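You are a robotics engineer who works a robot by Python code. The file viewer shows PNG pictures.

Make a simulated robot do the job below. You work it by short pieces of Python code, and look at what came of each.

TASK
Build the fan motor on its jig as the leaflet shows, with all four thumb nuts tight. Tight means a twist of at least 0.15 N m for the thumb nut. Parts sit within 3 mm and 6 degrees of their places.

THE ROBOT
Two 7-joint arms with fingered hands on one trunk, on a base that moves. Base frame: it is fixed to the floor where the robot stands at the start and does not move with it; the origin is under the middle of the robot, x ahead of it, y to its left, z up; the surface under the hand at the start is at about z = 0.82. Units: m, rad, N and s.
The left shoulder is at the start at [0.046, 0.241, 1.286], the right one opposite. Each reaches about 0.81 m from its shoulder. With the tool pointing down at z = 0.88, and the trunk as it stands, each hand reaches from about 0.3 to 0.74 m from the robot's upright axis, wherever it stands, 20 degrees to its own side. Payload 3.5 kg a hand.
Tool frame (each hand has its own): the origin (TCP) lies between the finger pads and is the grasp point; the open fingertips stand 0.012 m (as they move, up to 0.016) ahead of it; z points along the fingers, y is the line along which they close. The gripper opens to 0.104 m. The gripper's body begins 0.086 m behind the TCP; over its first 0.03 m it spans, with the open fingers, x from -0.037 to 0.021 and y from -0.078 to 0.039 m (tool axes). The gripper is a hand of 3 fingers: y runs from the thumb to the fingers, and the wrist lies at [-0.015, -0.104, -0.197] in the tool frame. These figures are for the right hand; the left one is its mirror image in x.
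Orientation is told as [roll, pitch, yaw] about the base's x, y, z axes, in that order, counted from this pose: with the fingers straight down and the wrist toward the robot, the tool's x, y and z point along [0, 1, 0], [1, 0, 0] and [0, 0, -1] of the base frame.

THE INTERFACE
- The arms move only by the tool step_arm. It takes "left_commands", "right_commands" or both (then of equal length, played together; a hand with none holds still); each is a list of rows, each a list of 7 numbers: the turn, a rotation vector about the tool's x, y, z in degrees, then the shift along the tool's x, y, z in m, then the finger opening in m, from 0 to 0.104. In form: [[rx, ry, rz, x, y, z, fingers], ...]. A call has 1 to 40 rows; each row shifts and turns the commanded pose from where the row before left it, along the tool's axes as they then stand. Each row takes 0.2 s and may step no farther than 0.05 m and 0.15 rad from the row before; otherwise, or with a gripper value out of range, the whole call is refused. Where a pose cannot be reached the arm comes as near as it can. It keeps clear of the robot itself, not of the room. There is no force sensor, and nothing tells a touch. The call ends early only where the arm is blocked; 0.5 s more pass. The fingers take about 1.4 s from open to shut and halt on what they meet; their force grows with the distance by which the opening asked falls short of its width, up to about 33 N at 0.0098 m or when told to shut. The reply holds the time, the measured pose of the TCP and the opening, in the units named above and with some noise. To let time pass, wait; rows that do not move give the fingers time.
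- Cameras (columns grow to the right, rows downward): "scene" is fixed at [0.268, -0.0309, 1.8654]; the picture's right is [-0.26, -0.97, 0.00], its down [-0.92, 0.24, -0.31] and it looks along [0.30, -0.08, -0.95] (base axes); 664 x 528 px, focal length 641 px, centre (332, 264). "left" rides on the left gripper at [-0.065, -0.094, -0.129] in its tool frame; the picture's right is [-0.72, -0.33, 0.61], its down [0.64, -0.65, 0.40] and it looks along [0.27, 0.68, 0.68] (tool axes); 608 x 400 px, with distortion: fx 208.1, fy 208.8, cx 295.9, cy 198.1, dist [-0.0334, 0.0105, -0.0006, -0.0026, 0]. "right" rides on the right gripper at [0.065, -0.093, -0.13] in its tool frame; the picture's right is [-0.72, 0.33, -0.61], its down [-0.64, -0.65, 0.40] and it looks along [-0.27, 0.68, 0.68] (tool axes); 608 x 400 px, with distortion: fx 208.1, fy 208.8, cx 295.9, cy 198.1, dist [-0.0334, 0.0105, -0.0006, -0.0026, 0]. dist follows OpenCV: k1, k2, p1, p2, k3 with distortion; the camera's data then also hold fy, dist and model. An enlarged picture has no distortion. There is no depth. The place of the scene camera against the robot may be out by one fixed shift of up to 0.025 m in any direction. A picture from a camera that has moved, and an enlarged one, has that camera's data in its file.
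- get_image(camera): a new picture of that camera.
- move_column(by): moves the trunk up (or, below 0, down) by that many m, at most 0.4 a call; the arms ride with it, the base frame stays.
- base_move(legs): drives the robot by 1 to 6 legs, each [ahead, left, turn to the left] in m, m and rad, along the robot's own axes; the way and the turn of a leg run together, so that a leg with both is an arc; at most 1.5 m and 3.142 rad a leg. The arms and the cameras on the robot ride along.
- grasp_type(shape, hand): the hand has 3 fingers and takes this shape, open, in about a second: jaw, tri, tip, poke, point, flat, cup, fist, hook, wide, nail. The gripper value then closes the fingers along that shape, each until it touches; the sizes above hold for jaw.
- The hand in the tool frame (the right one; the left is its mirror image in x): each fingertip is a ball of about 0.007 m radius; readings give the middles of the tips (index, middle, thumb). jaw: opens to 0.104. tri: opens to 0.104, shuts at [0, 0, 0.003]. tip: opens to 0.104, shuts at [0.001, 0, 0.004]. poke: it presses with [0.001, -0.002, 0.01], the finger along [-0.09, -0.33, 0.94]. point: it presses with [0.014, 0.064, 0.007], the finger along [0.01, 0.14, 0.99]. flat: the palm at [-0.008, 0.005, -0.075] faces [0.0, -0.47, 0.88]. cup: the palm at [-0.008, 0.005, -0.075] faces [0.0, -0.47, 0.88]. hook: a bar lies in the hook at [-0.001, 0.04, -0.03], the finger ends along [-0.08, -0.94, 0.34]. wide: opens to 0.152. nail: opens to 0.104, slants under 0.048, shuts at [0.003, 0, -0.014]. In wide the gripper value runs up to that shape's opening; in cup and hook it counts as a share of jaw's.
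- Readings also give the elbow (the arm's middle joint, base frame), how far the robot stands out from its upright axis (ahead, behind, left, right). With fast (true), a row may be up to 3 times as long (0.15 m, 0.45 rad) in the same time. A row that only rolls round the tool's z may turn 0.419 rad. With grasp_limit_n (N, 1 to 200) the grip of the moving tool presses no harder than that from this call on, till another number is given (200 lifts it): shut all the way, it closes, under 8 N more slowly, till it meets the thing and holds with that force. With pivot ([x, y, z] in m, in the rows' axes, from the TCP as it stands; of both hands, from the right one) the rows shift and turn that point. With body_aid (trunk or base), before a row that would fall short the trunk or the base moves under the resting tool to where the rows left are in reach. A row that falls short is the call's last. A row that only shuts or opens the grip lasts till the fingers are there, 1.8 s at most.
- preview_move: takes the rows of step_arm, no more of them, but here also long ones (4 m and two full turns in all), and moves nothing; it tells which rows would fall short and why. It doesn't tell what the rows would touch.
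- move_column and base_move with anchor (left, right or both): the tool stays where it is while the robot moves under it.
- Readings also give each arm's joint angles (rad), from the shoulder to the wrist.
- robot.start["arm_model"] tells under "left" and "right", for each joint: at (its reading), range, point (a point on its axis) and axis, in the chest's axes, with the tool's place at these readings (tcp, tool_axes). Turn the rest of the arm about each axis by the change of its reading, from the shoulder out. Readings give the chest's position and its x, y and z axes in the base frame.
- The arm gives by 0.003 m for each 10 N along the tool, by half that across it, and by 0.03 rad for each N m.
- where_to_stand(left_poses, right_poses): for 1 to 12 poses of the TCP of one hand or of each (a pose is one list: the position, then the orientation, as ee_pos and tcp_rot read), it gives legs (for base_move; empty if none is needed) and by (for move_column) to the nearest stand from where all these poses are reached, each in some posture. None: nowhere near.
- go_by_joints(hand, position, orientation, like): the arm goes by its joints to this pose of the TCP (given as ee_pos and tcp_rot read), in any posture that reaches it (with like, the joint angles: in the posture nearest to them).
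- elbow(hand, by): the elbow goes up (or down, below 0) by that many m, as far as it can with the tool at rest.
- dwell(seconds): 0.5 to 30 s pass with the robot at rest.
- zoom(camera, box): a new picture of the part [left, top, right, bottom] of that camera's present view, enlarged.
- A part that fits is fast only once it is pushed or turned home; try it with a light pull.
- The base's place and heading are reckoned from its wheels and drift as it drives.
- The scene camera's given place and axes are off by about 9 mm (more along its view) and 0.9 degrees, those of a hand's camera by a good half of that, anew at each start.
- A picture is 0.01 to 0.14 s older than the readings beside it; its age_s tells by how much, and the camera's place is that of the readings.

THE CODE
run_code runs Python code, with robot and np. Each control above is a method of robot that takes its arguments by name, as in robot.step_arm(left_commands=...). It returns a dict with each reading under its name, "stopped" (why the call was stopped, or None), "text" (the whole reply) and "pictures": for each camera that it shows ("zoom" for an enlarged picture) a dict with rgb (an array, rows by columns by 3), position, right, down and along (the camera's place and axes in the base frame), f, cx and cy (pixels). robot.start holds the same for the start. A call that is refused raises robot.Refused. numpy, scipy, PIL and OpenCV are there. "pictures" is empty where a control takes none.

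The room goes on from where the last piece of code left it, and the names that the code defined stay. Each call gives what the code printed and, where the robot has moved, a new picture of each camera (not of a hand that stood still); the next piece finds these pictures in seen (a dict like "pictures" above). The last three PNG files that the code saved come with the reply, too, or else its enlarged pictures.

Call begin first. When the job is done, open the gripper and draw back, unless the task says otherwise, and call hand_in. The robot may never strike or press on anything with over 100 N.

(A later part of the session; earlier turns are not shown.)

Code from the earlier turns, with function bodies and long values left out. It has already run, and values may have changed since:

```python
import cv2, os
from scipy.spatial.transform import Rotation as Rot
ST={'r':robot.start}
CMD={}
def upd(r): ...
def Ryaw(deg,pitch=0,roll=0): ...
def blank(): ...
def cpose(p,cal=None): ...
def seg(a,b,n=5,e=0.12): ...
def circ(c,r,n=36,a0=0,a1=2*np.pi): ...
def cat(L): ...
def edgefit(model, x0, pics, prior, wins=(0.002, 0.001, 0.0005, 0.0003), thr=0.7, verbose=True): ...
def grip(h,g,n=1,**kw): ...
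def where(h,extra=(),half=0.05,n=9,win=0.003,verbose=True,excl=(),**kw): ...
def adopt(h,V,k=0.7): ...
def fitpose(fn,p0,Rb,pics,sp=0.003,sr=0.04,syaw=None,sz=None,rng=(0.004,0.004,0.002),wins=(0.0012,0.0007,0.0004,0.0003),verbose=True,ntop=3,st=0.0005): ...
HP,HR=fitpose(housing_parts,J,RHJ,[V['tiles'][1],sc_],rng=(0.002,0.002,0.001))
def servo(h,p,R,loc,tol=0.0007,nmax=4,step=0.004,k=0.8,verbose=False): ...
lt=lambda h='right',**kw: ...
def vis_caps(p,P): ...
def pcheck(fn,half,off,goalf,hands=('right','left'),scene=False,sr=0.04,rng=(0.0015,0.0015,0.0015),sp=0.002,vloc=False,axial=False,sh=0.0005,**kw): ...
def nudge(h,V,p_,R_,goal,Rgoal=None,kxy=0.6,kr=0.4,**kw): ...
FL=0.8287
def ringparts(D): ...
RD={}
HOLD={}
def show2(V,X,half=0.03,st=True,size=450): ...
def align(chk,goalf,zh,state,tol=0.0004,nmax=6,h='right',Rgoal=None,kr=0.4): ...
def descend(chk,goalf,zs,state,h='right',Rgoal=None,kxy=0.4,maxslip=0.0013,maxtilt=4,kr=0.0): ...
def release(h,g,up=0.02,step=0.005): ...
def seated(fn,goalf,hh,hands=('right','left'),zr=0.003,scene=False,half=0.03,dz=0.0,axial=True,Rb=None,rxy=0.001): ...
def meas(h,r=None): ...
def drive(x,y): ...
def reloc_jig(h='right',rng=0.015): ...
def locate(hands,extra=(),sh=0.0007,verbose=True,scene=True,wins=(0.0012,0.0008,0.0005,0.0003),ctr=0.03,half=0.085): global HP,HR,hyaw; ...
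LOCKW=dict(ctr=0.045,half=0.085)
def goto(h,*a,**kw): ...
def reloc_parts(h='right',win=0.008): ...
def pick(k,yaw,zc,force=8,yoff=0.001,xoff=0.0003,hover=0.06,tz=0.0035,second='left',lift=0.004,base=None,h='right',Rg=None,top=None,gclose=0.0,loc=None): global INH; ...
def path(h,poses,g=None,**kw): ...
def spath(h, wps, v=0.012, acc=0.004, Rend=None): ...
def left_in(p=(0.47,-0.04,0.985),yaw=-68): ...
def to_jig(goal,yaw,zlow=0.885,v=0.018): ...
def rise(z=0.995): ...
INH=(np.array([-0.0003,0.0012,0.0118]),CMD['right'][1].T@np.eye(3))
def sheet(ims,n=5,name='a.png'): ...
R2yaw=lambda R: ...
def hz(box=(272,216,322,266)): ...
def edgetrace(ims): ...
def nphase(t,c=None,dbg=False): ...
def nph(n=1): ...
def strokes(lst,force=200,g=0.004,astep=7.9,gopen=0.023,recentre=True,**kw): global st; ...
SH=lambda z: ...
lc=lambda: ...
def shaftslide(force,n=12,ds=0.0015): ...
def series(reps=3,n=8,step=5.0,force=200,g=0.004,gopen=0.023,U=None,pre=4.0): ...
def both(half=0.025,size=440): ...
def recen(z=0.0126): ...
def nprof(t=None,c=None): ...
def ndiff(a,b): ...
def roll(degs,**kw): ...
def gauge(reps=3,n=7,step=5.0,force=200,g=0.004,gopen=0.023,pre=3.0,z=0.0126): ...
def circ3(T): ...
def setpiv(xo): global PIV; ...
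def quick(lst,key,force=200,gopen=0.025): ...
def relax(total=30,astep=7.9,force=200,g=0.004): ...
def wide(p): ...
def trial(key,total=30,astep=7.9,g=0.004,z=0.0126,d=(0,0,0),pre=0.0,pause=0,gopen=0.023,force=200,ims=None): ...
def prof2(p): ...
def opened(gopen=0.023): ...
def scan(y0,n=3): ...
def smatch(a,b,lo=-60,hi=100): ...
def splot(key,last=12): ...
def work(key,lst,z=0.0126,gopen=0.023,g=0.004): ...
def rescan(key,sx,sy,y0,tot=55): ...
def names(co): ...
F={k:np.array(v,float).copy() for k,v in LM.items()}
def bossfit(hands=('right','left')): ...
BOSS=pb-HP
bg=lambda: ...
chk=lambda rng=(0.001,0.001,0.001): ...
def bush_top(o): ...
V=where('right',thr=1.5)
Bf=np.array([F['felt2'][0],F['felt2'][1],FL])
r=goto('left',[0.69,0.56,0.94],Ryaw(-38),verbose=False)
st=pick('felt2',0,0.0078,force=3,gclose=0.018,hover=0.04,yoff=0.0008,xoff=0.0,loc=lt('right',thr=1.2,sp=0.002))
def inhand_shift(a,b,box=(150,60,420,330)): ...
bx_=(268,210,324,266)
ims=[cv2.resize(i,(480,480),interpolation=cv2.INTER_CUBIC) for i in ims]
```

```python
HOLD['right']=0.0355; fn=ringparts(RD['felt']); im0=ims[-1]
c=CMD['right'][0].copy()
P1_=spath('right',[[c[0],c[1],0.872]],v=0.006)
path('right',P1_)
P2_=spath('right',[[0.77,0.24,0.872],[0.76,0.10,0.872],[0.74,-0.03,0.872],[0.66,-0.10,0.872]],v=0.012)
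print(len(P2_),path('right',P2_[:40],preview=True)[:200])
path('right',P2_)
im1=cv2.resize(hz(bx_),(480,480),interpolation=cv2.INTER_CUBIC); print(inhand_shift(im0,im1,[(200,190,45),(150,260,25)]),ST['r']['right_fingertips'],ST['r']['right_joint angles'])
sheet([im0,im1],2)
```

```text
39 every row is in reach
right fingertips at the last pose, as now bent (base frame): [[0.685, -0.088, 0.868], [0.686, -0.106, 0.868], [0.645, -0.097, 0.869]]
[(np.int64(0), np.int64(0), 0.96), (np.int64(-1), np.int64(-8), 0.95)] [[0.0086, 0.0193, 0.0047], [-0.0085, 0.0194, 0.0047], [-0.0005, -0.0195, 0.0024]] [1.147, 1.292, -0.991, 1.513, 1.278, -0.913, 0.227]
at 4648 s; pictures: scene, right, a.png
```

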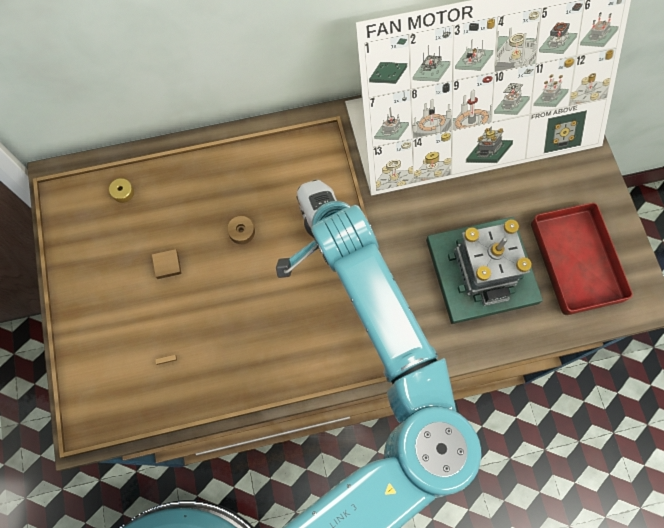

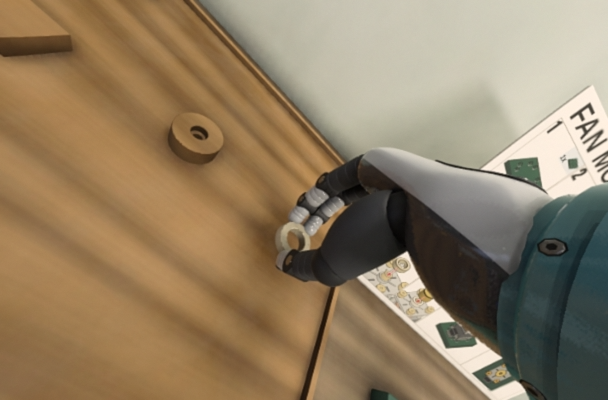

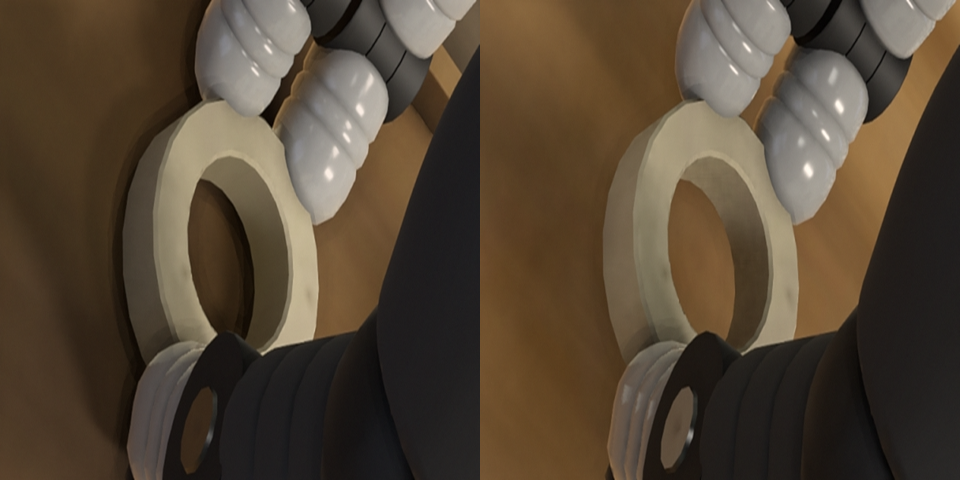

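```python
GOFF=np.array([BOSS[0]-0.0001,BOSS[1]+0.0002,0.0825])
to_jig(bg()+[0,0,0.066],-3,zlow=0.88,v=0.013)
reloc_jig(); 
for h_ in CMD: 
    print(h_,((meas(h_)[0]-CMD[h_][0])*1000).round(1))
goto('left',[0.55,0.40,0.985],Ryaw(-55),step=0.04,verbose=False); left_in(p=(0.47,0.0,0.975))
st=chk((0.002,0.002,0.002)); show2(st[0],st[1],0.035,st=False,size=560)
```

```text
coarse [ 1.5  1.  -0. ]
  fine [-0.2 -0.2  0.1] 0.15 deg [(179, 265)]
  fine [ 0.  -0.   0.1] 0.02 deg [(180, 267)]
left [-0.  -1.7 -0.2]
right [ 1.3 -0.2  0.8]
STOPPED None ['left hand out of reach, approached as far as the arm can: row 2 (row 2: joint 2 at its end (1 is at the shoulder); short by 0.006 m and 0.0 rad)', "left joints allow a turn about the tool's z of: [0.349, 0.0]"]
left at [0.4773 0.1002 0.9822] err mm [  7.3 100.2   7.2] rot err deg [-0.19  0.17  1.51] grip 0.1037 t 4659.4
Traceback (most recent call last):
  File "code283", line 6, in <module>
    goto('left',[0.55,0.40,0.985],Ryaw(-55),step=0.04,verbose=False); left_in(p=(0.47,0.0,0.975))
                                                                      ~~~~~~~^^^^^^^^^^^^^^^^^^^^
  File "code151", line 3, in left_in
    goto('left',[0.48,0.16,0.985],Ryaw(-66),step=0.04,verbose=False); goto('left',p,Ryaw(yaw),step=0.04,verbose=False)
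                                                                      ~~~~^^^^^^^^^^^^^^^^^^^^^^^^^^^^^^^^^^^^^^^^^^^^
  File "code83", line 8, in goto
    if r['bad'] and HOLD: raise Exception('move fell short')
                          ^^^^^^^^^^^^^^^^^^^^^^^^^^^^^^^^^^
Exception: move fell short
at 4659 s; pictures: scene, right, left, 16371_zoom.png, 16373_zoom.png, 16375_zoom.png
```

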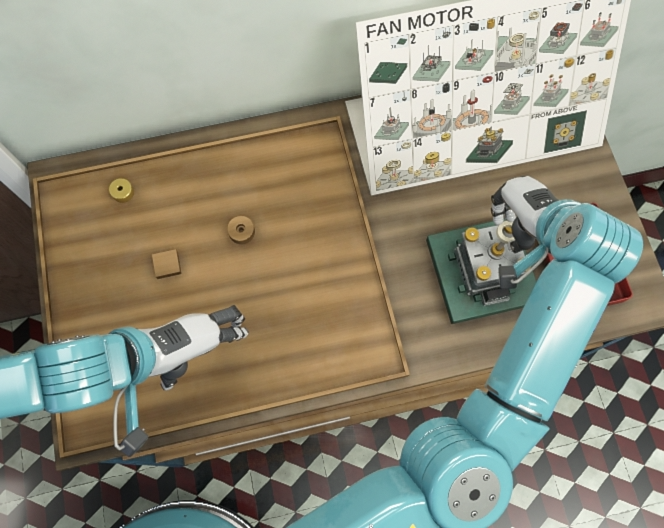

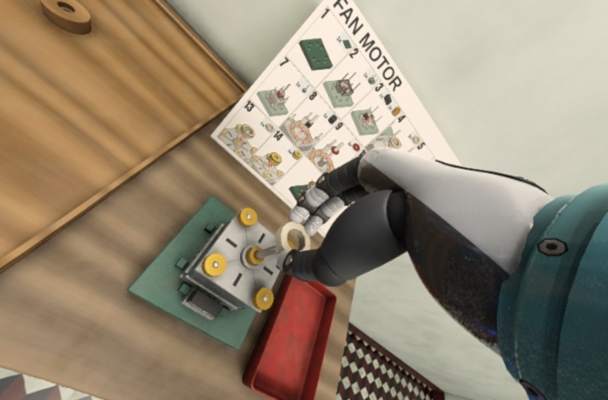

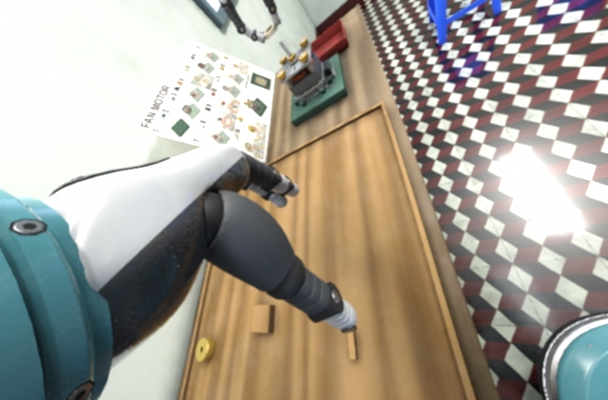

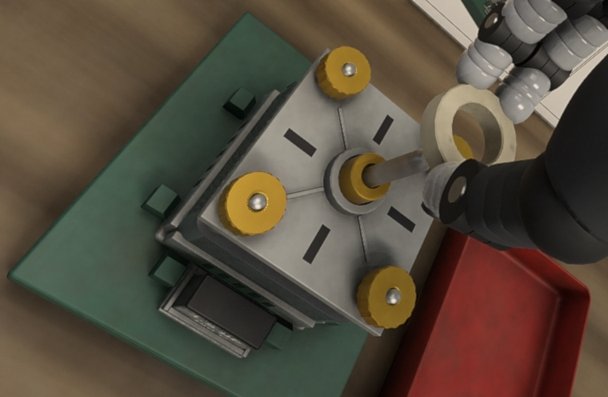

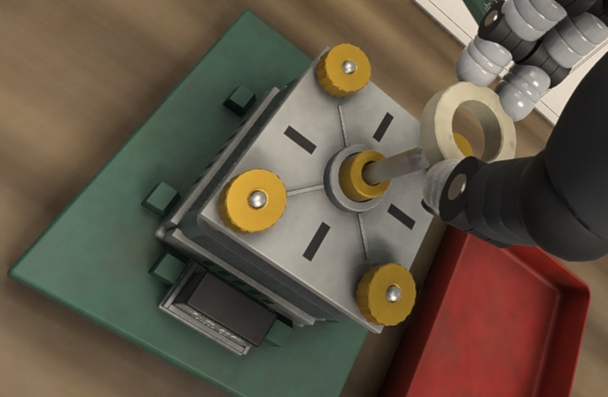

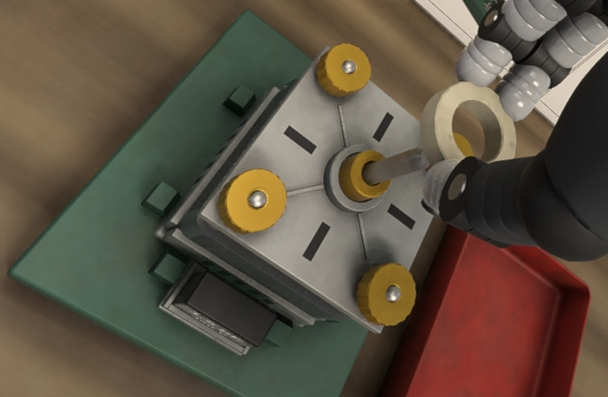

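```python
CMD['left'][0],CMD['left'][1]=meas('left'); goto('left',[0.49,0.125,0.975],Ryaw(-66),verbose=False)
st=chk((0.002,0.002,0.002))
nudge('right',*st,bg()+[0,0,0.054],kxy=0.8,kr=0.6,step=0.004); st=chk()
st=align(chk,bg,0.049,st,tol=0.0008,nmax=3,kr=0.5)
show2(st[0],st[1],0.035,st=False,size=560)
```

```text
part-goal [ 2.    0.55 66.28] tilt [0.4 0.7]  slip [ 0.3 -0.1 -0.4] sc 2.70 H [0.1 0.3] 87.0 t-c [ 0.8 -0.5 -0.1]
  part-goal [ 0.4  -0.36 54.7 ] tilt [0.4 0.9]  slip [ 0.  -0.3 -0.3] sc 2.77 H [0.1 0.3] 87.0 t-c [ 1.2 -1.1  0.3]
  part-goal [-0.81 -0.42 49.48] tilt [0.1 0.3]  slip [ 0. -0.  0.] sc 2.68 H [0.1 0.3] 87.0 t-c [ 0.3 -1.4  0.8]
  part-goal [ 0.58  0.34 49.5 ] tilt [0.2 0.4]  slip [-0.1  0.1  0.1] sc 2.64 H [0.1 0.2] 87.0 t-c [ 1.1 -0.8  1.4]
at 4665 s; pictures: scene, right, left, a.png
```

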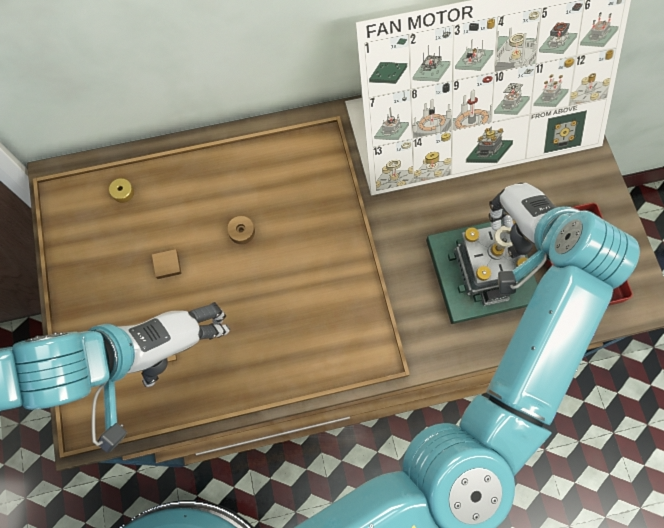

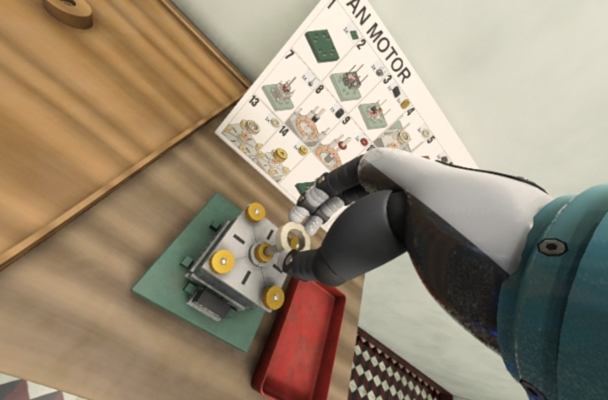

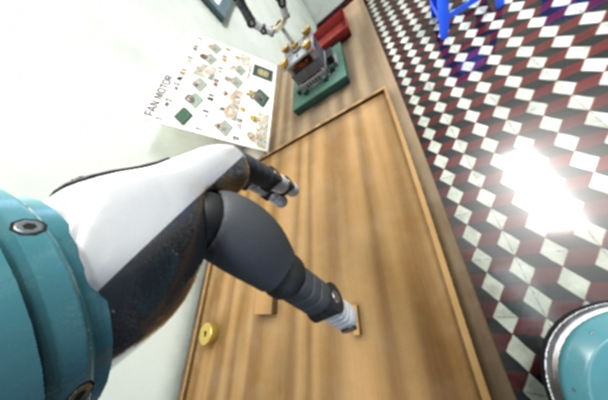

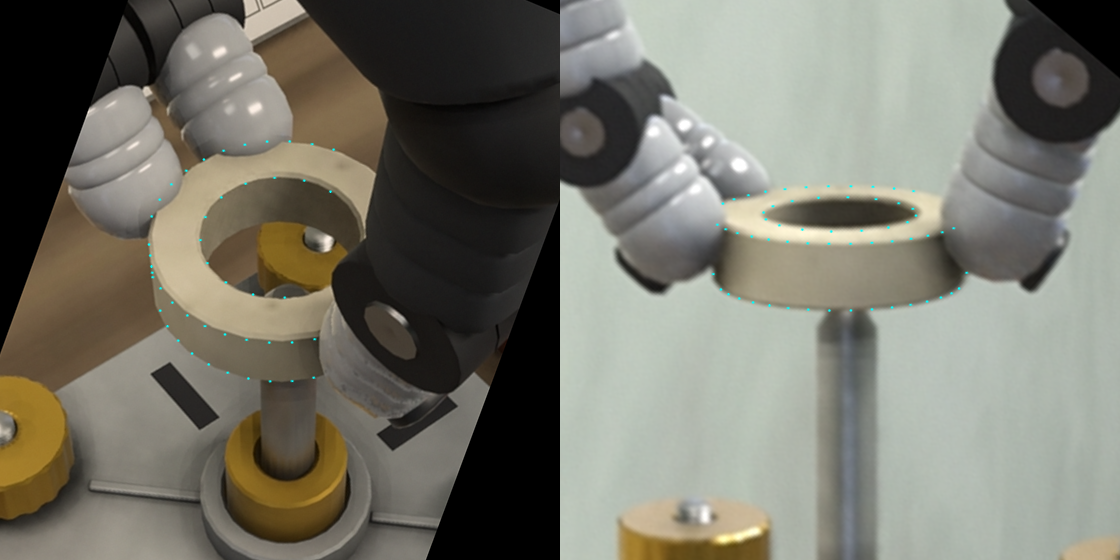

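```python
st,ok=descend(chk,bg,[0.040,0.030,0.020,0.014],st,maxslip=0.0015,kxy=0.5)
st=align(chk,bg,0.0118,st,tol=0.00035,nmax=7,kr=0.0)
show2(st[0],st[1],0.03,st=False,size=560)
```

```text
part-goal [ 0.32  0.39 39.39] tilt [0.3 0.2]  slip [ 0.2 -0.2 -0.2] sc 2.78 H [0.1 0.3] 87.0 t-c [ 1.2 -0.7  0.6]
  part-goal [-0.6  -0.24 28.52] tilt [0.6 0. ]  slip [-0.4 -0.1  0.2] sc 2.58 H [0.1 0.3] 87.0 t-c [ 0.6 -0.7 -0.7]
  part-goal [-0.35 -0.43 21.19] tilt [0.4 0.3]  slip [ 0.3  0.1 -0.1] sc 2.70 H [0.1 0.3] 87.0 t-c [ 0.4 -1.3  0.4]
  part-goal [-0.39 -0.06 14.65] tilt [0.7 0. ]  slip [ 0.2 -0.2 -0.3] sc 2.77 H [0.  0.2] 86.9 t-c [ 0.3 -1.4  0.8]
  part-goal [-0.2  -0.25 11.46] tilt [ 0.5 -0.1]  slip [-0.2  0.3  0.3] sc 2.79 H [0.  0.3] 86.9 t-c [ 0.  -1.4  0.8]
at 4673 s; pictures: scene, right, a.png
```

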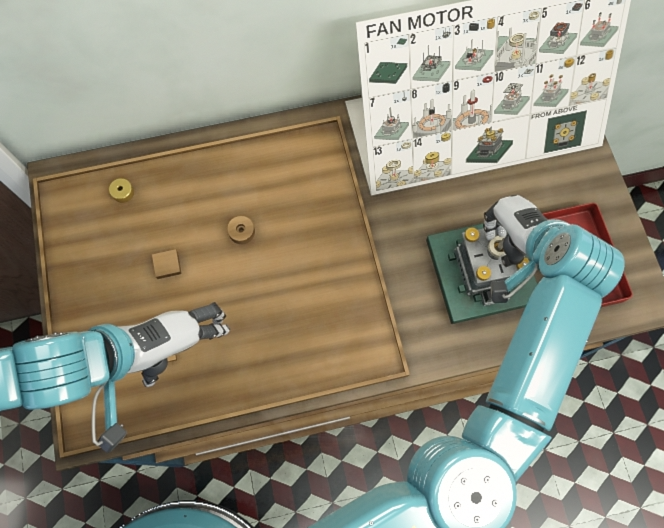

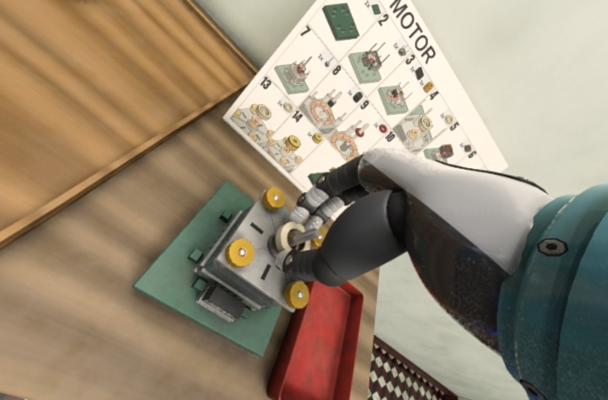

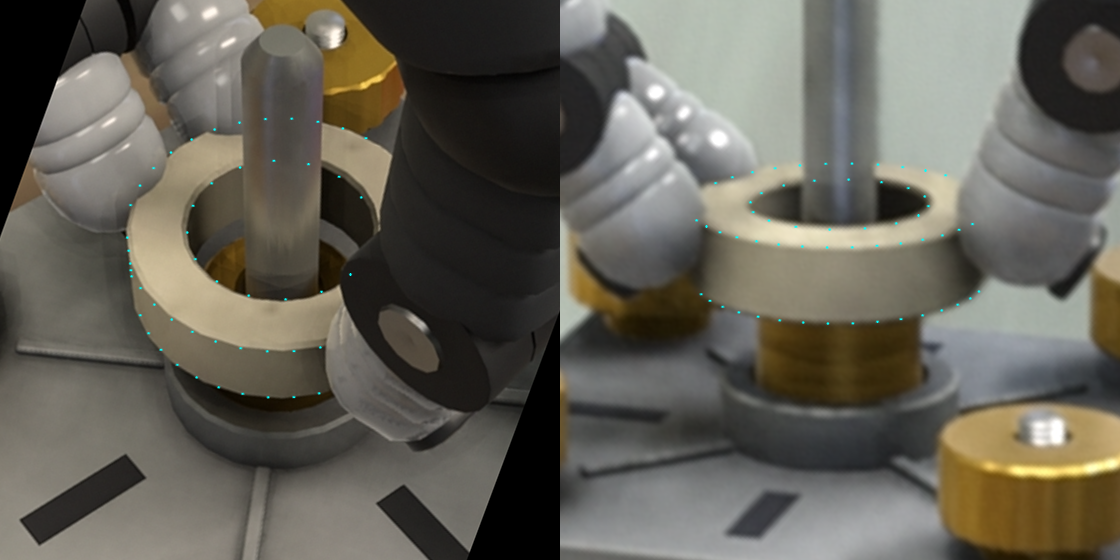

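```python
st,ok=descend(chk,bg,[0.0097,0.008,0.006,0.004,0.002,0.0006],st,maxslip=0.0012,kxy=0.35)
print(ok)
if ok:
    release('right',0.036,up=0.018); st=seated(fn,bg,0.005,zr=0.003)
show2(st[0],st[1]+[0,0,0.003],0.03,st=False,size=560)
```

```text
part-goal [-0.15 -0.09  9.86] tilt [0.6 0.1]  slip [ 0.  -0.1 -0.1] sc 2.81 H [0.  0.3] 86.9 t-c [ 0.2 -1.4  0.8]
  part-goal [-0.28 -0.15  7.87] tilt [0.8 0.2]  slip [ 0.1 -0.1 -0.1] sc 2.81 H [0.1 0.3] 87.0 t-c [ 0.1 -1.5  0.5]
  part-goal [-0.3  -0.26  5.87] tilt [0.7 0.3]  slip [-0. -0. -0.] sc 2.89 H [0.  0.3] 87.0 t-c [-0.1 -1.7  0.3]
  part-goal [ 0.75 -0.5   3.8 ] tilt [0.5 0.3]  slip [-0.   0.1  0.1] sc 2.81 H [0.  0.2] 86.9 t-c [ 0.8 -2.   0.2]
  part-goal [0.93 0.57 1.94] tilt [0.6 0.4]  slip [0.1 0.1 0.1] sc 2.54 H [0.  0.3] 86.9 t-c [ 1.2 -1.2  0.2]
  part-goal [0.03 0.89 1.08] tilt [ 0.3 -0. ]  slip [-0.  -0.2 -1. ] sc 2.66 H [0.  0.2] 86.9 t-c [ 0.8 -0.8 -0.3]
True
seated [-0.09  1.21  1.15] tilt [-0.2  0.2] sc 2.64 H [0.3 0. ] 87.6
at 4684 s; pictures: scene, right, a.png
```

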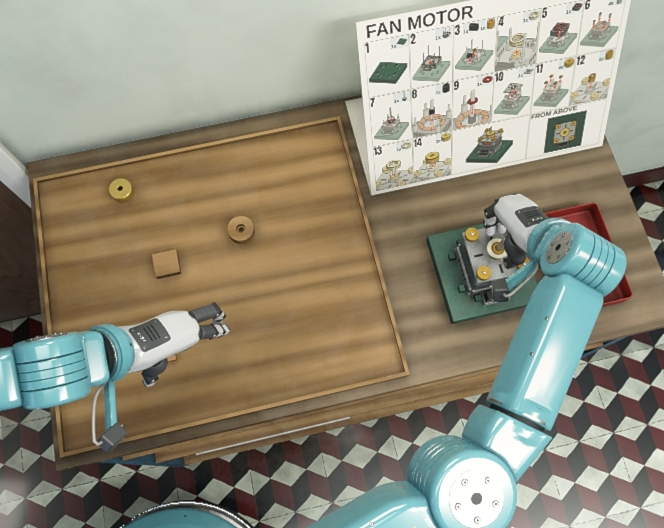

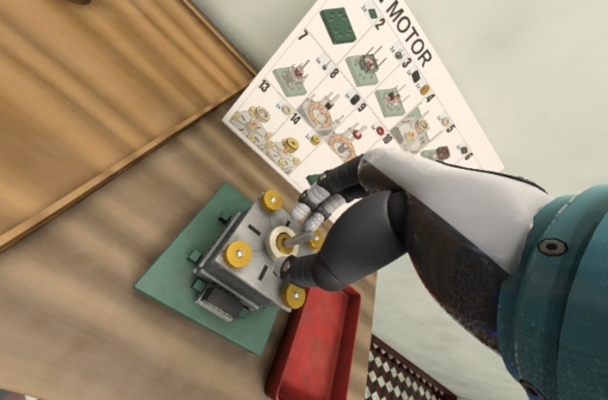

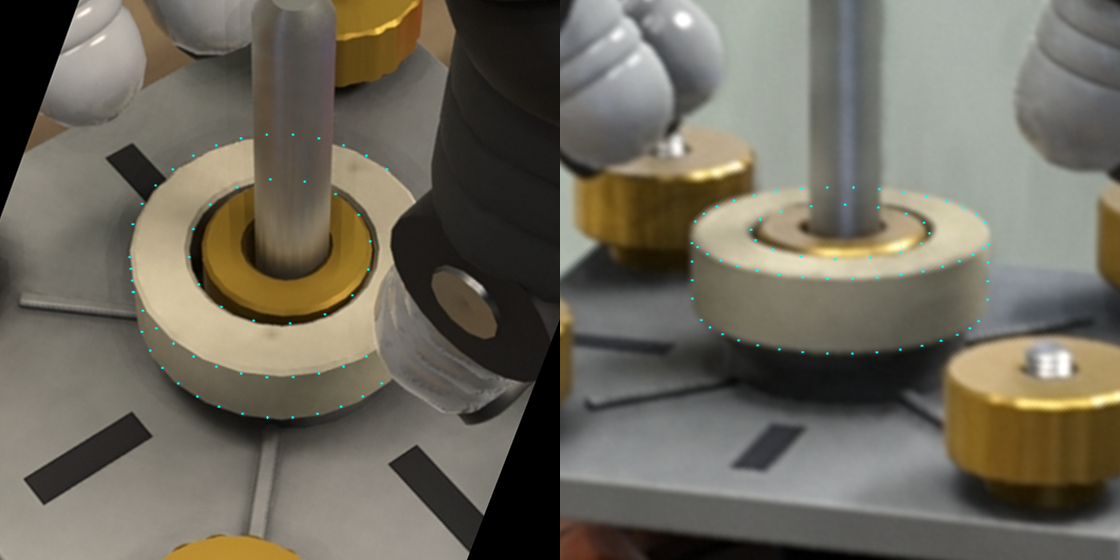

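```python
def bush_ring(o):
    a=np.arctan2(o[1],o[0]); h=0.0153
    return [circ([0,0,h],0.0086,6,a+np.pi-1.55,a+np.pi-0.7),circ([0,0,h],0.0086,6,a+np.pi+0.7,a+np.pi+1.55),circ([0,0,h],0.0084,9,a-1.5,a+1.5),circ([0,0,h],0.0045,9,a-1.5,a+1.5)]
def feltoff():
    st=seated(fn,bg,0.005,zr=0.001,dz=0.001); ov=fitpose.ov; pics=st[0]['pics']; pf=st[1]
    def fs(o):
        a=np.arctan2(o[1],o[0]); n=np.array([-np.sin(a),np.cos(a),0]); return [seg(s*0.0039*n+[0,0,0.001],s*0.0039*n+[0,0,0.022],14,0.0) for s in (-1,1)]
    ps,_=fitpose(fs,bg()+[0,0,0.0095],np.eye(3),pics,rng=(0.0015,0.0015,0),syaw=1e-4,sr=0.003,sz=0.0001,verbose=False)
    print('felt - shaft',((pf-ps)[:2]*1000).round(2),'shaft - goal',((ps-bg())[:2]*1000).round(2)); fitpose.ov=ov; return st,ps
st,ps=feltoff()
```

```text
seated [-0.29  1.16  0.99] tilt [ 0.6 -0.1] sc 2.75 H [0.3 0. ] 87.6
felt - shaft [-0.11  1.56] shaft - goal [-0.19 -0.41]
at 4684 s; pictures: scene, 16567_zoom.png, 16569_zoom.png, 16570_zoom.png
```

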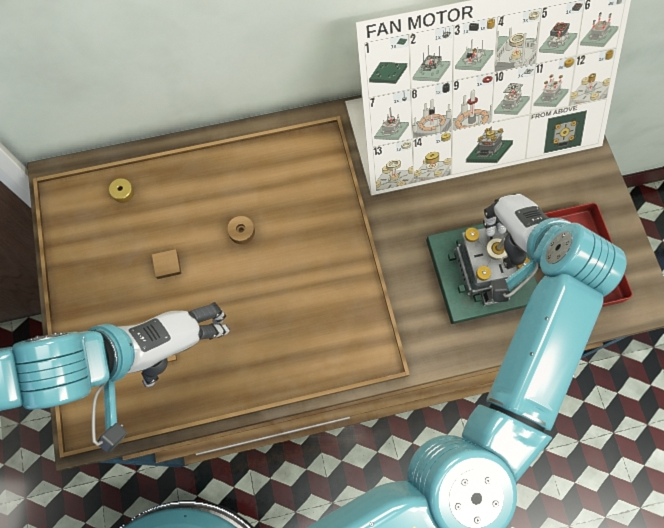

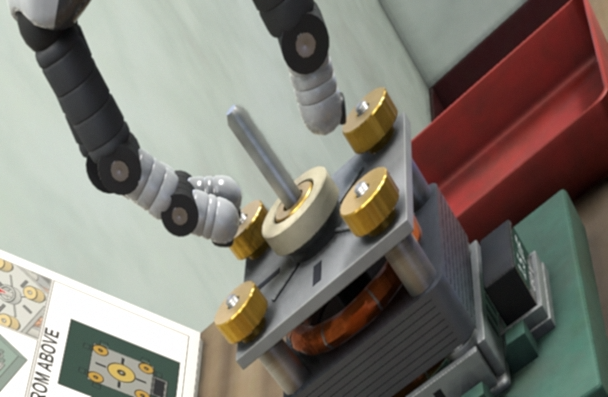

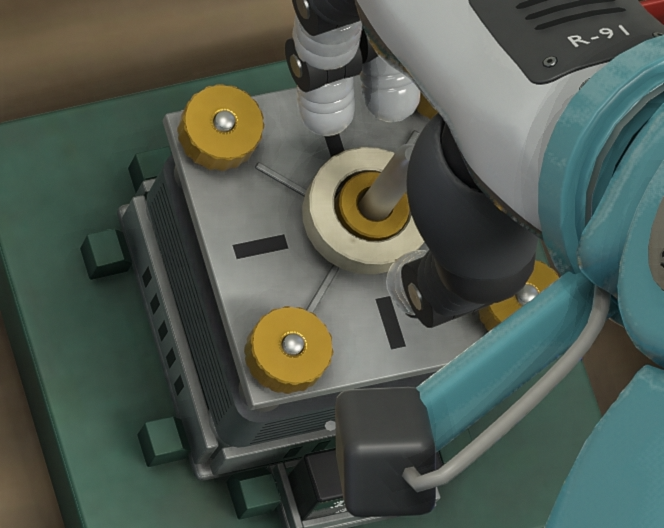

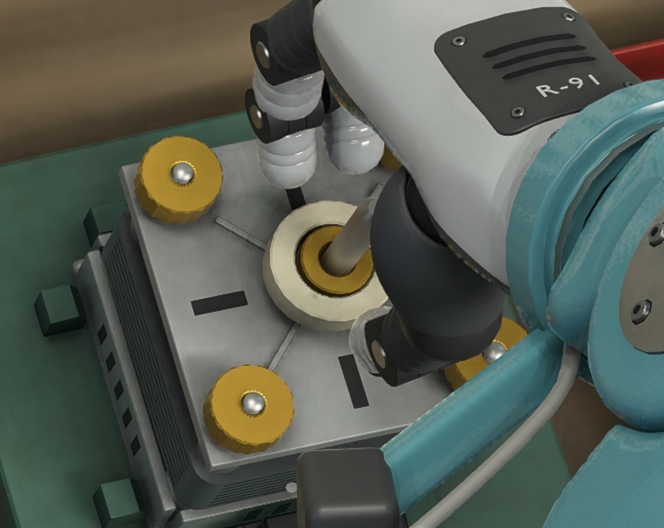

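```python
GOFF=np.array([BOSS[0]-0.0002,BOSS[1]-0.0001,0.0835]); R=CMD['right'][1]
lc=lambda: locate(['right'],verbose=False,sh=0.0002,**LOCKW)['right']
pg=bg()-R@np.array([INH[0][0],INH[0][1],0.009])
V=servo('right',pg,R,lc,tol=0.0005,k=0.6,step=0.004)
grip('right',0.018,3,grasp_limit_n=3); upd(robot.dwell(seconds=0.7)); INH=(np.array([INH[0][0],INH[0][1],0.009]),INH[1])
st=chk()
for i in range(5):
    if np.linalg.norm((st[1]-bg())[:2])<0.00035: break
    nudge('right',*st,np.r_[bg()[:2],st[1][2]],kxy=0.6,kr=0.0,step=0.002); st=chk()
release('right',0.034,up=0.018); st,ps=feltoff(); show2(st[0],st[1]+[0,0,0.003],0.03,st=False,size=560)
```

```text
servo err [ 1.4  0.1 -0.5] rot 0.57
  servo err [ 0.1  0.4 -0.1] rot 0.19
  part-goal [0.11 1.38 0.37] tilt [ 0.6 -0.6]  slip [ 0.9 -0.2 -0.7] sc 2.59 H [0.2 0. ] 87.6 t-c [ 0.2  0.5 -0.3]
  part-goal [-0.32  0.22  0.37] tilt [ 1.4 -0. ]  slip [-0.1 -0.4 -0.4] sc 2.60 H [0.2 0. ] 87.6 t-c [ 0.2  0.2 -0.7]
  part-goal [-0.33  0.18  0.31] tilt [1.7 0. ]  slip [-0. -0. -0.] sc 2.58 H [ 0.2 -0. ] 87.6 t-c [ 0.   0.3 -0.8]
  part-goal [ 0.03 -0.5   0.32] tilt [1.4 0.3]  slip [-0.   0.4  0.6] sc 2.51 H [ 0.2 -0.1] 87.5 t-c [-0.2 -0.2 -0.1]
  part-goal [-0.06 -0.36  0.44] tilt [1.4 0.3]  slip [ 0.1 -0.1 -0.1] sc 2.54 H [ 0.2 -0.1] 87.5 t-c [-0.1 -0.5 -0.1]
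  part-goal [-0.06 -0.37  0.41] tilt [1.3 0.3]  slip [ 0.  -0.  -0.1] sc 2.54 H [ 0.2 -0.1] 87.5 t-c [-0.1 -0.7 -0.2]
seated [-0.01 -0.63  0.05] tilt [ 0.7 -0.1] sc 2.62 H [0.3 0. ] 87.6
felt - shaft [ 0.07 -0.44] shaft - goal [-0.08 -0.19]
at 4698 s; pictures: scene, right, a.png
```

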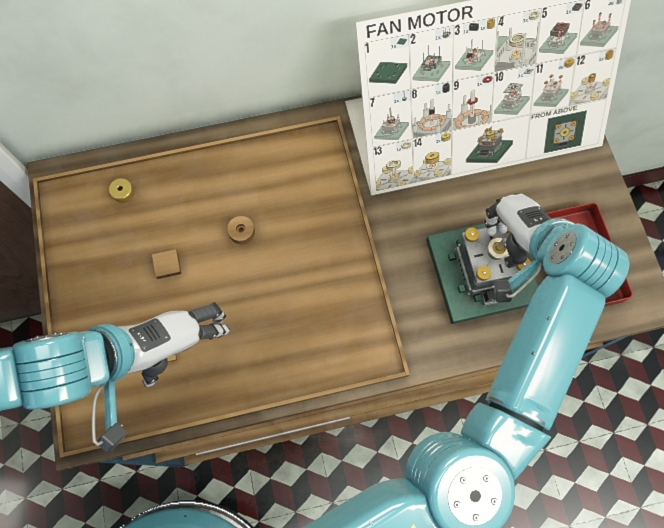

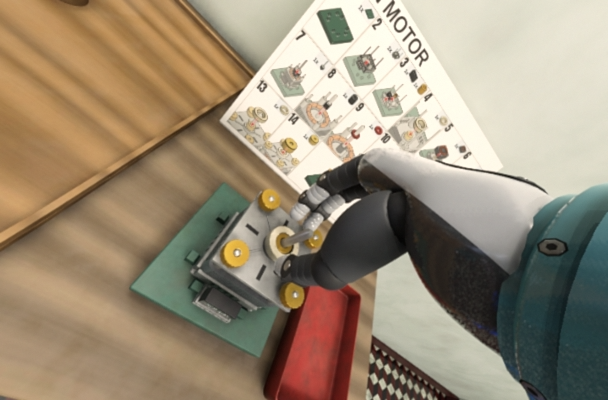

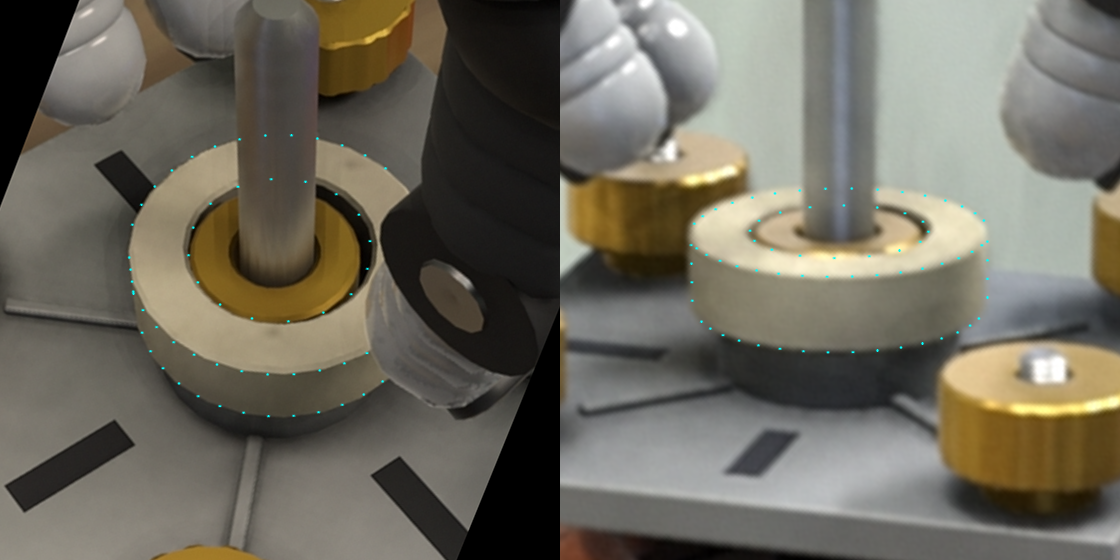

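```python
rise(1.0); goto('left',[0.55,0.40,0.985],Ryaw(-55),step=0.04,verbose=False); goto('left',[0.69,0.54,0.94],Ryaw(-40),step=0.04,verbose=False)
goto('right',[0.60,-0.2,1.0],Ryaw(0),verbose=False); r=goto('right',[0.66,0.0,0.98],Ryaw(0),verbose=False); print(r['bad'],ST['r']['right_joint angles'])
Bh=np.array([F['hub'][0],F['hub'][1],FL])
print(path('right',[(np.array([0.76,0.15,0.94]),Ryaw(0)),(Bh+[0,0,0.07],Ryaw(0)),(Bh+[0,0,0.012],Ryaw(0))],preview=True)[:200])
grip('right',0.046,3,grasp_limit_n=200)
r=goto('right',[0.76,0.15,0.94],Ryaw(0),verbose=False); V=where('right',thr=1.5,win=0.005,sp=0.003); adopt('right',V,1.0)
st=pick('hub',0,0.0108,force=7,gclose=0.022,hover=0.05,yoff=0.0012,xoff=0.0,loc=lt('right',thr=1.2,sp=0.003,win=0.0039))
```

```text
False [1.148, 1.105, -0.634, 1.772, 1.07, -1.408, 0.466]
every row is in reach
right fingertips at the last pose, as now bent (base frame): [[0.849, 0.21, 0.839], [0.849, 0.193, 0.838], [0.799, 0.201, 0.84]]
loc 2 [ 0.06 -0.05 -0.13] [ 0.7 -2.3  0.7] res [0.04 0.03]
right true [0.758  0.149  0.9408] true-cmd mm [-2.  -1.   0.8] deg [-0.07 -0.19 -0.05]
  servo err [ 1.1 -2.1 -0.9] rot 0.25
  servo err [ 0.2 -0.9  0.1] rot 0.25
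  servo err [ 0.5  0.5 -0.2] rot 0.18
  servo err [0.6 0.4 1.2] rot 0.33
  servo err [-1.2  1.2  1. ] rot 0.31
  servo err [0.5 0.2 0.3] rot 0.30
grip 0.0307 [[0.0088, 0.0212, 0.0045], [-0.0093, 0.0227, 0.004], [0.0004, -0.0238, 0.0025]]
lifted 0.0307 [[0.0088, 0.0212, 0.0045], [-0.0093, 0.0227, 0.004], [0.0004, -0.0238, 0.0025]]
score 2.04 [(44, 57), (39, 68)]
held [0.6 2.5 1.2] tilt [0.9 0.6] in hand [ 0.2 -1.8 13.1] grip 0.0296
at 4729 s; pictures: scene, right, left, a.png
```

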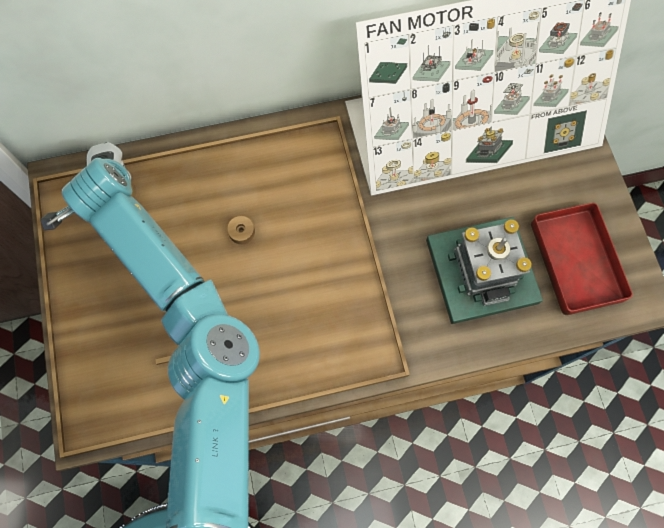

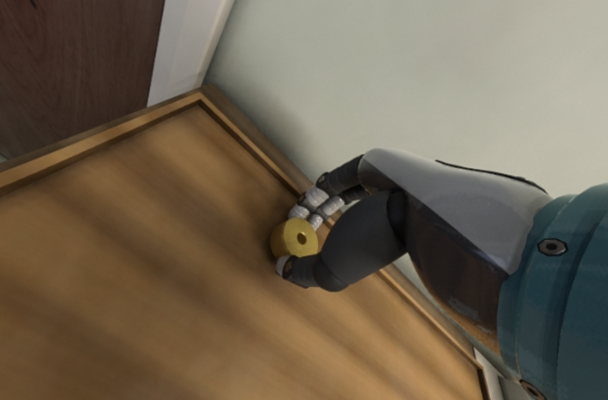

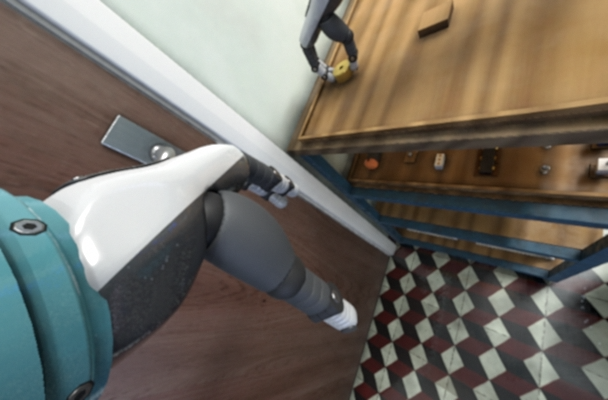

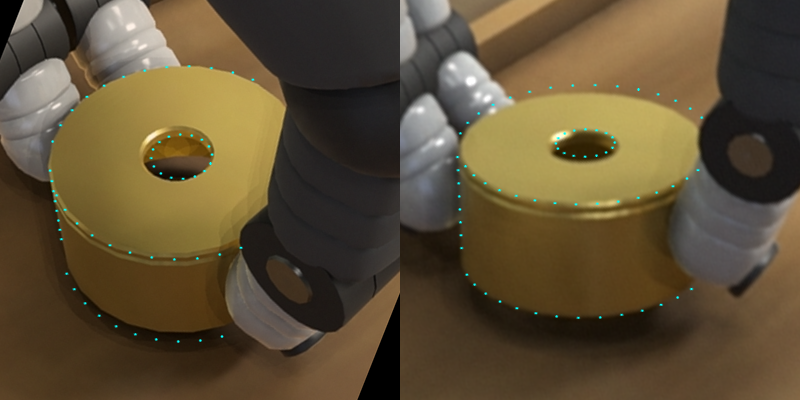

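```python
HOLD['right']=0.039; fn=ringparts(RD['hub']); INH=(np.array([0.0,0.0012,0.014]),INH[1])
c=CMD['right'][0].copy(); path('right',spath('right',[[c[0],c[1],0.876]],v=0.006))
path('right',spath('right',[[0.77,0.17,0.876],[0.76,0.08,0.876],[0.74,-0.03,0.876],[0.66,-0.10,0.876]],v=0.013))
print(ST['r']['right_fingertips'])
GOFF=np.array([BOSS[0]-0.0003,BOSS[1]-0.0003,0.0764])
to_jig(bg()+[0,0,0.068],-3,zlow=0.884,v=0.013)
goto('left',[0.55,0.40,0.985],Ryaw(-55),step=0.04,verbose=False); goto('left',[0.49,0.2,0.975],Ryaw(-66),step=0.04,verbose=False); goto('left',[0.49,0.125,0.965],Ryaw(-66),step=0.04,verbose=False)
chk=lambda rng=(0.001,0.001,0.001): pcheck(fn,0.035,[0,0,0.005],bg,axial=True,rng=rng,sr=0.025,sh=0.0002)
st=chk((0.002,0.002,0.002)); show2(st[0],st[1]+[0,0,0.005],0.035,st=False,size=700)
```

```text
[[0.0088, 0.0212, 0.0045], [-0.009, 0.0215, 0.0045], [-0.0001, -0.0242, 0.0032]]
  part-goal [-0.68  0.77 66.21] tilt [ 1.2 -0.3]  slip [-0.5 -2.3 -0.2] sc 2.36 H [0.2 0. ] 87.5 t-c [ 1.7  1.2 -2. ]
at 4749 s; pictures: scene, right, left, a.png
```

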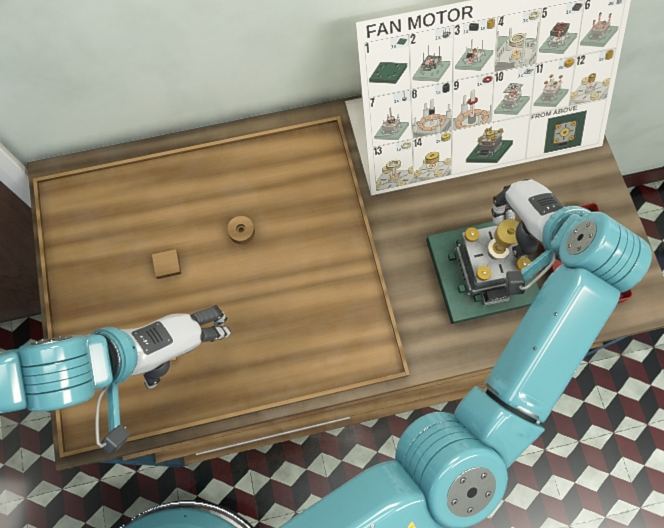

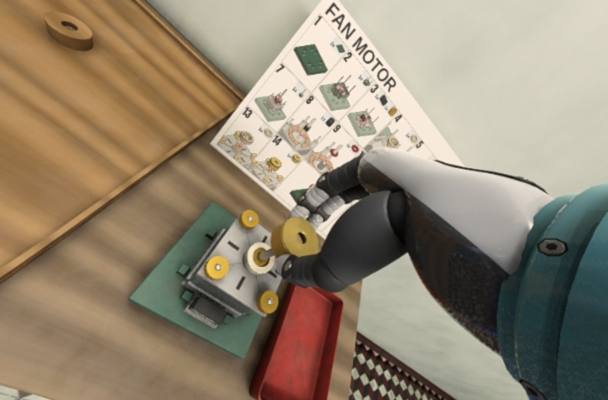

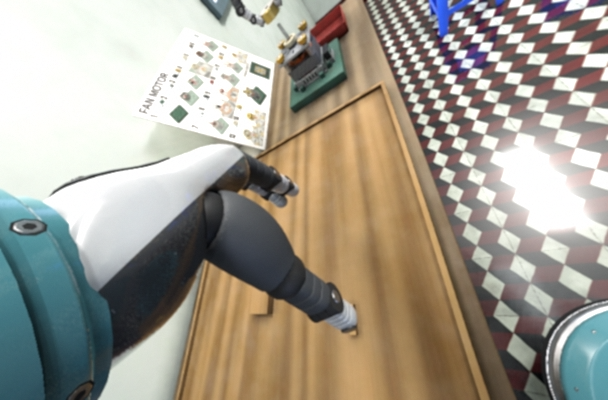

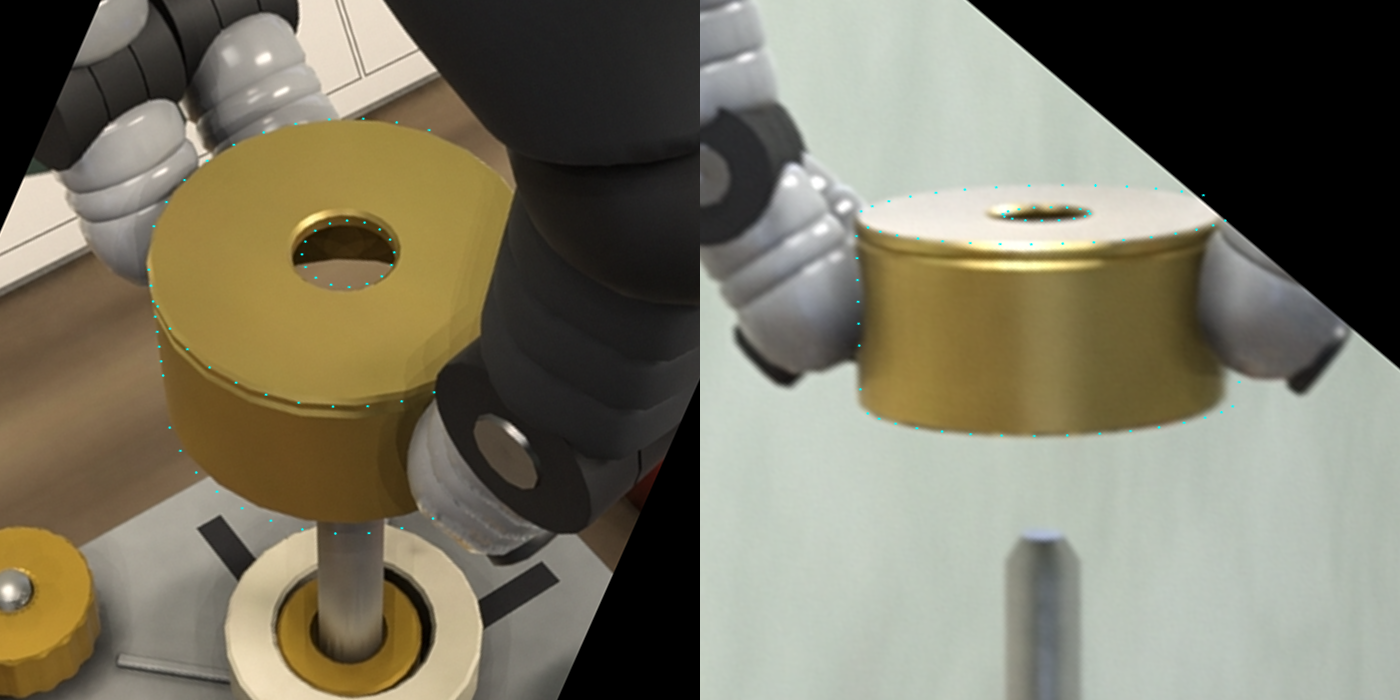

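```python
RD['hub']=np.array([0.0188,0.0181,0.0178,0.0048,0.0183,0.0181,0.0]); fn=ringparts(RD['hub']); INH=(np.array([-0.0003,0.0006,0.0135]),INH[1])
nudge('right',*st,bg()+[0,0,0.056],kxy=0.0,kr=0.3,step=0.004); INH=(np.array([-0.0003,0.0006,0.0135]),INH[1]); st=chk((0.0015,0.0015,0.0015))
pics=st[0]['pics']; p0_,R0_=st[1],st[2]; D0_=RD['hub'].copy()
def m_(x,t,xv):
    Rm=Rot.from_rotvec([x[3],x[4],0]).as_matrix()@R0_; pm=p0_+x[:3]; D=D0_+np.r_[x[5:11],0]
    P,Tn=cat(ringparts(D)(R0_.T@(cpose(t)[0]-p0_))); Pv=P@R0_.T+p0_
    P0,_=cat(ringparts(D0_)(R0_.T@(cpose(t)[0]-p0_))); ok=vis_caps(t,P0@R0_.T+p0_)
    return (P@Rm.T+pm)[ok],(Tn@Rm.T)[ok]
try:
    xx=edgefit(m_,np.zeros(11),pics,[0.001]*3+[0.02]*2+[0.0004]*6,thr=0.5,verbose=False); print((xx*1000).round(2),edgefit.q)
    RD['hub']=D0_+np.r_[xx[5:11],0]; fn=ringparts(RD['hub']); print(RD['hub']*1000)
except Exception as e: print('fit',e)
st=chk(); show2(st[0],st[1]+[0,0,0.005],0.035,st=False,size=700)
```

```text
part-goal [ 0.4   1.21 56.06] tilt [0.1 0.5]  slip [ 0.1 -1.  -0.1] sc 2.61 H [0.2 0. ] 87.5 t-c [ 2.1  1.3 -2.3]
[ 0.02 -0.05  0.16 -4.6   1.5  -0.16 -0.17  0.28 -0.02  0.06  0.06] [(46, 56), (62, 68)]
[18.6368 17.9276 18.0821  4.7799 18.3555 18.1642  0.    ]
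  part-goal [ 0.47  1.19 56.25] tilt [0.2 0.7]  slip [-0.1  0.1 -0. ] sc 2.80 H [0.2 0. ] 87.5 t-c [ 2.1  1.4 -2.1]
at 4751 s; pictures: scene, right, a.png
```

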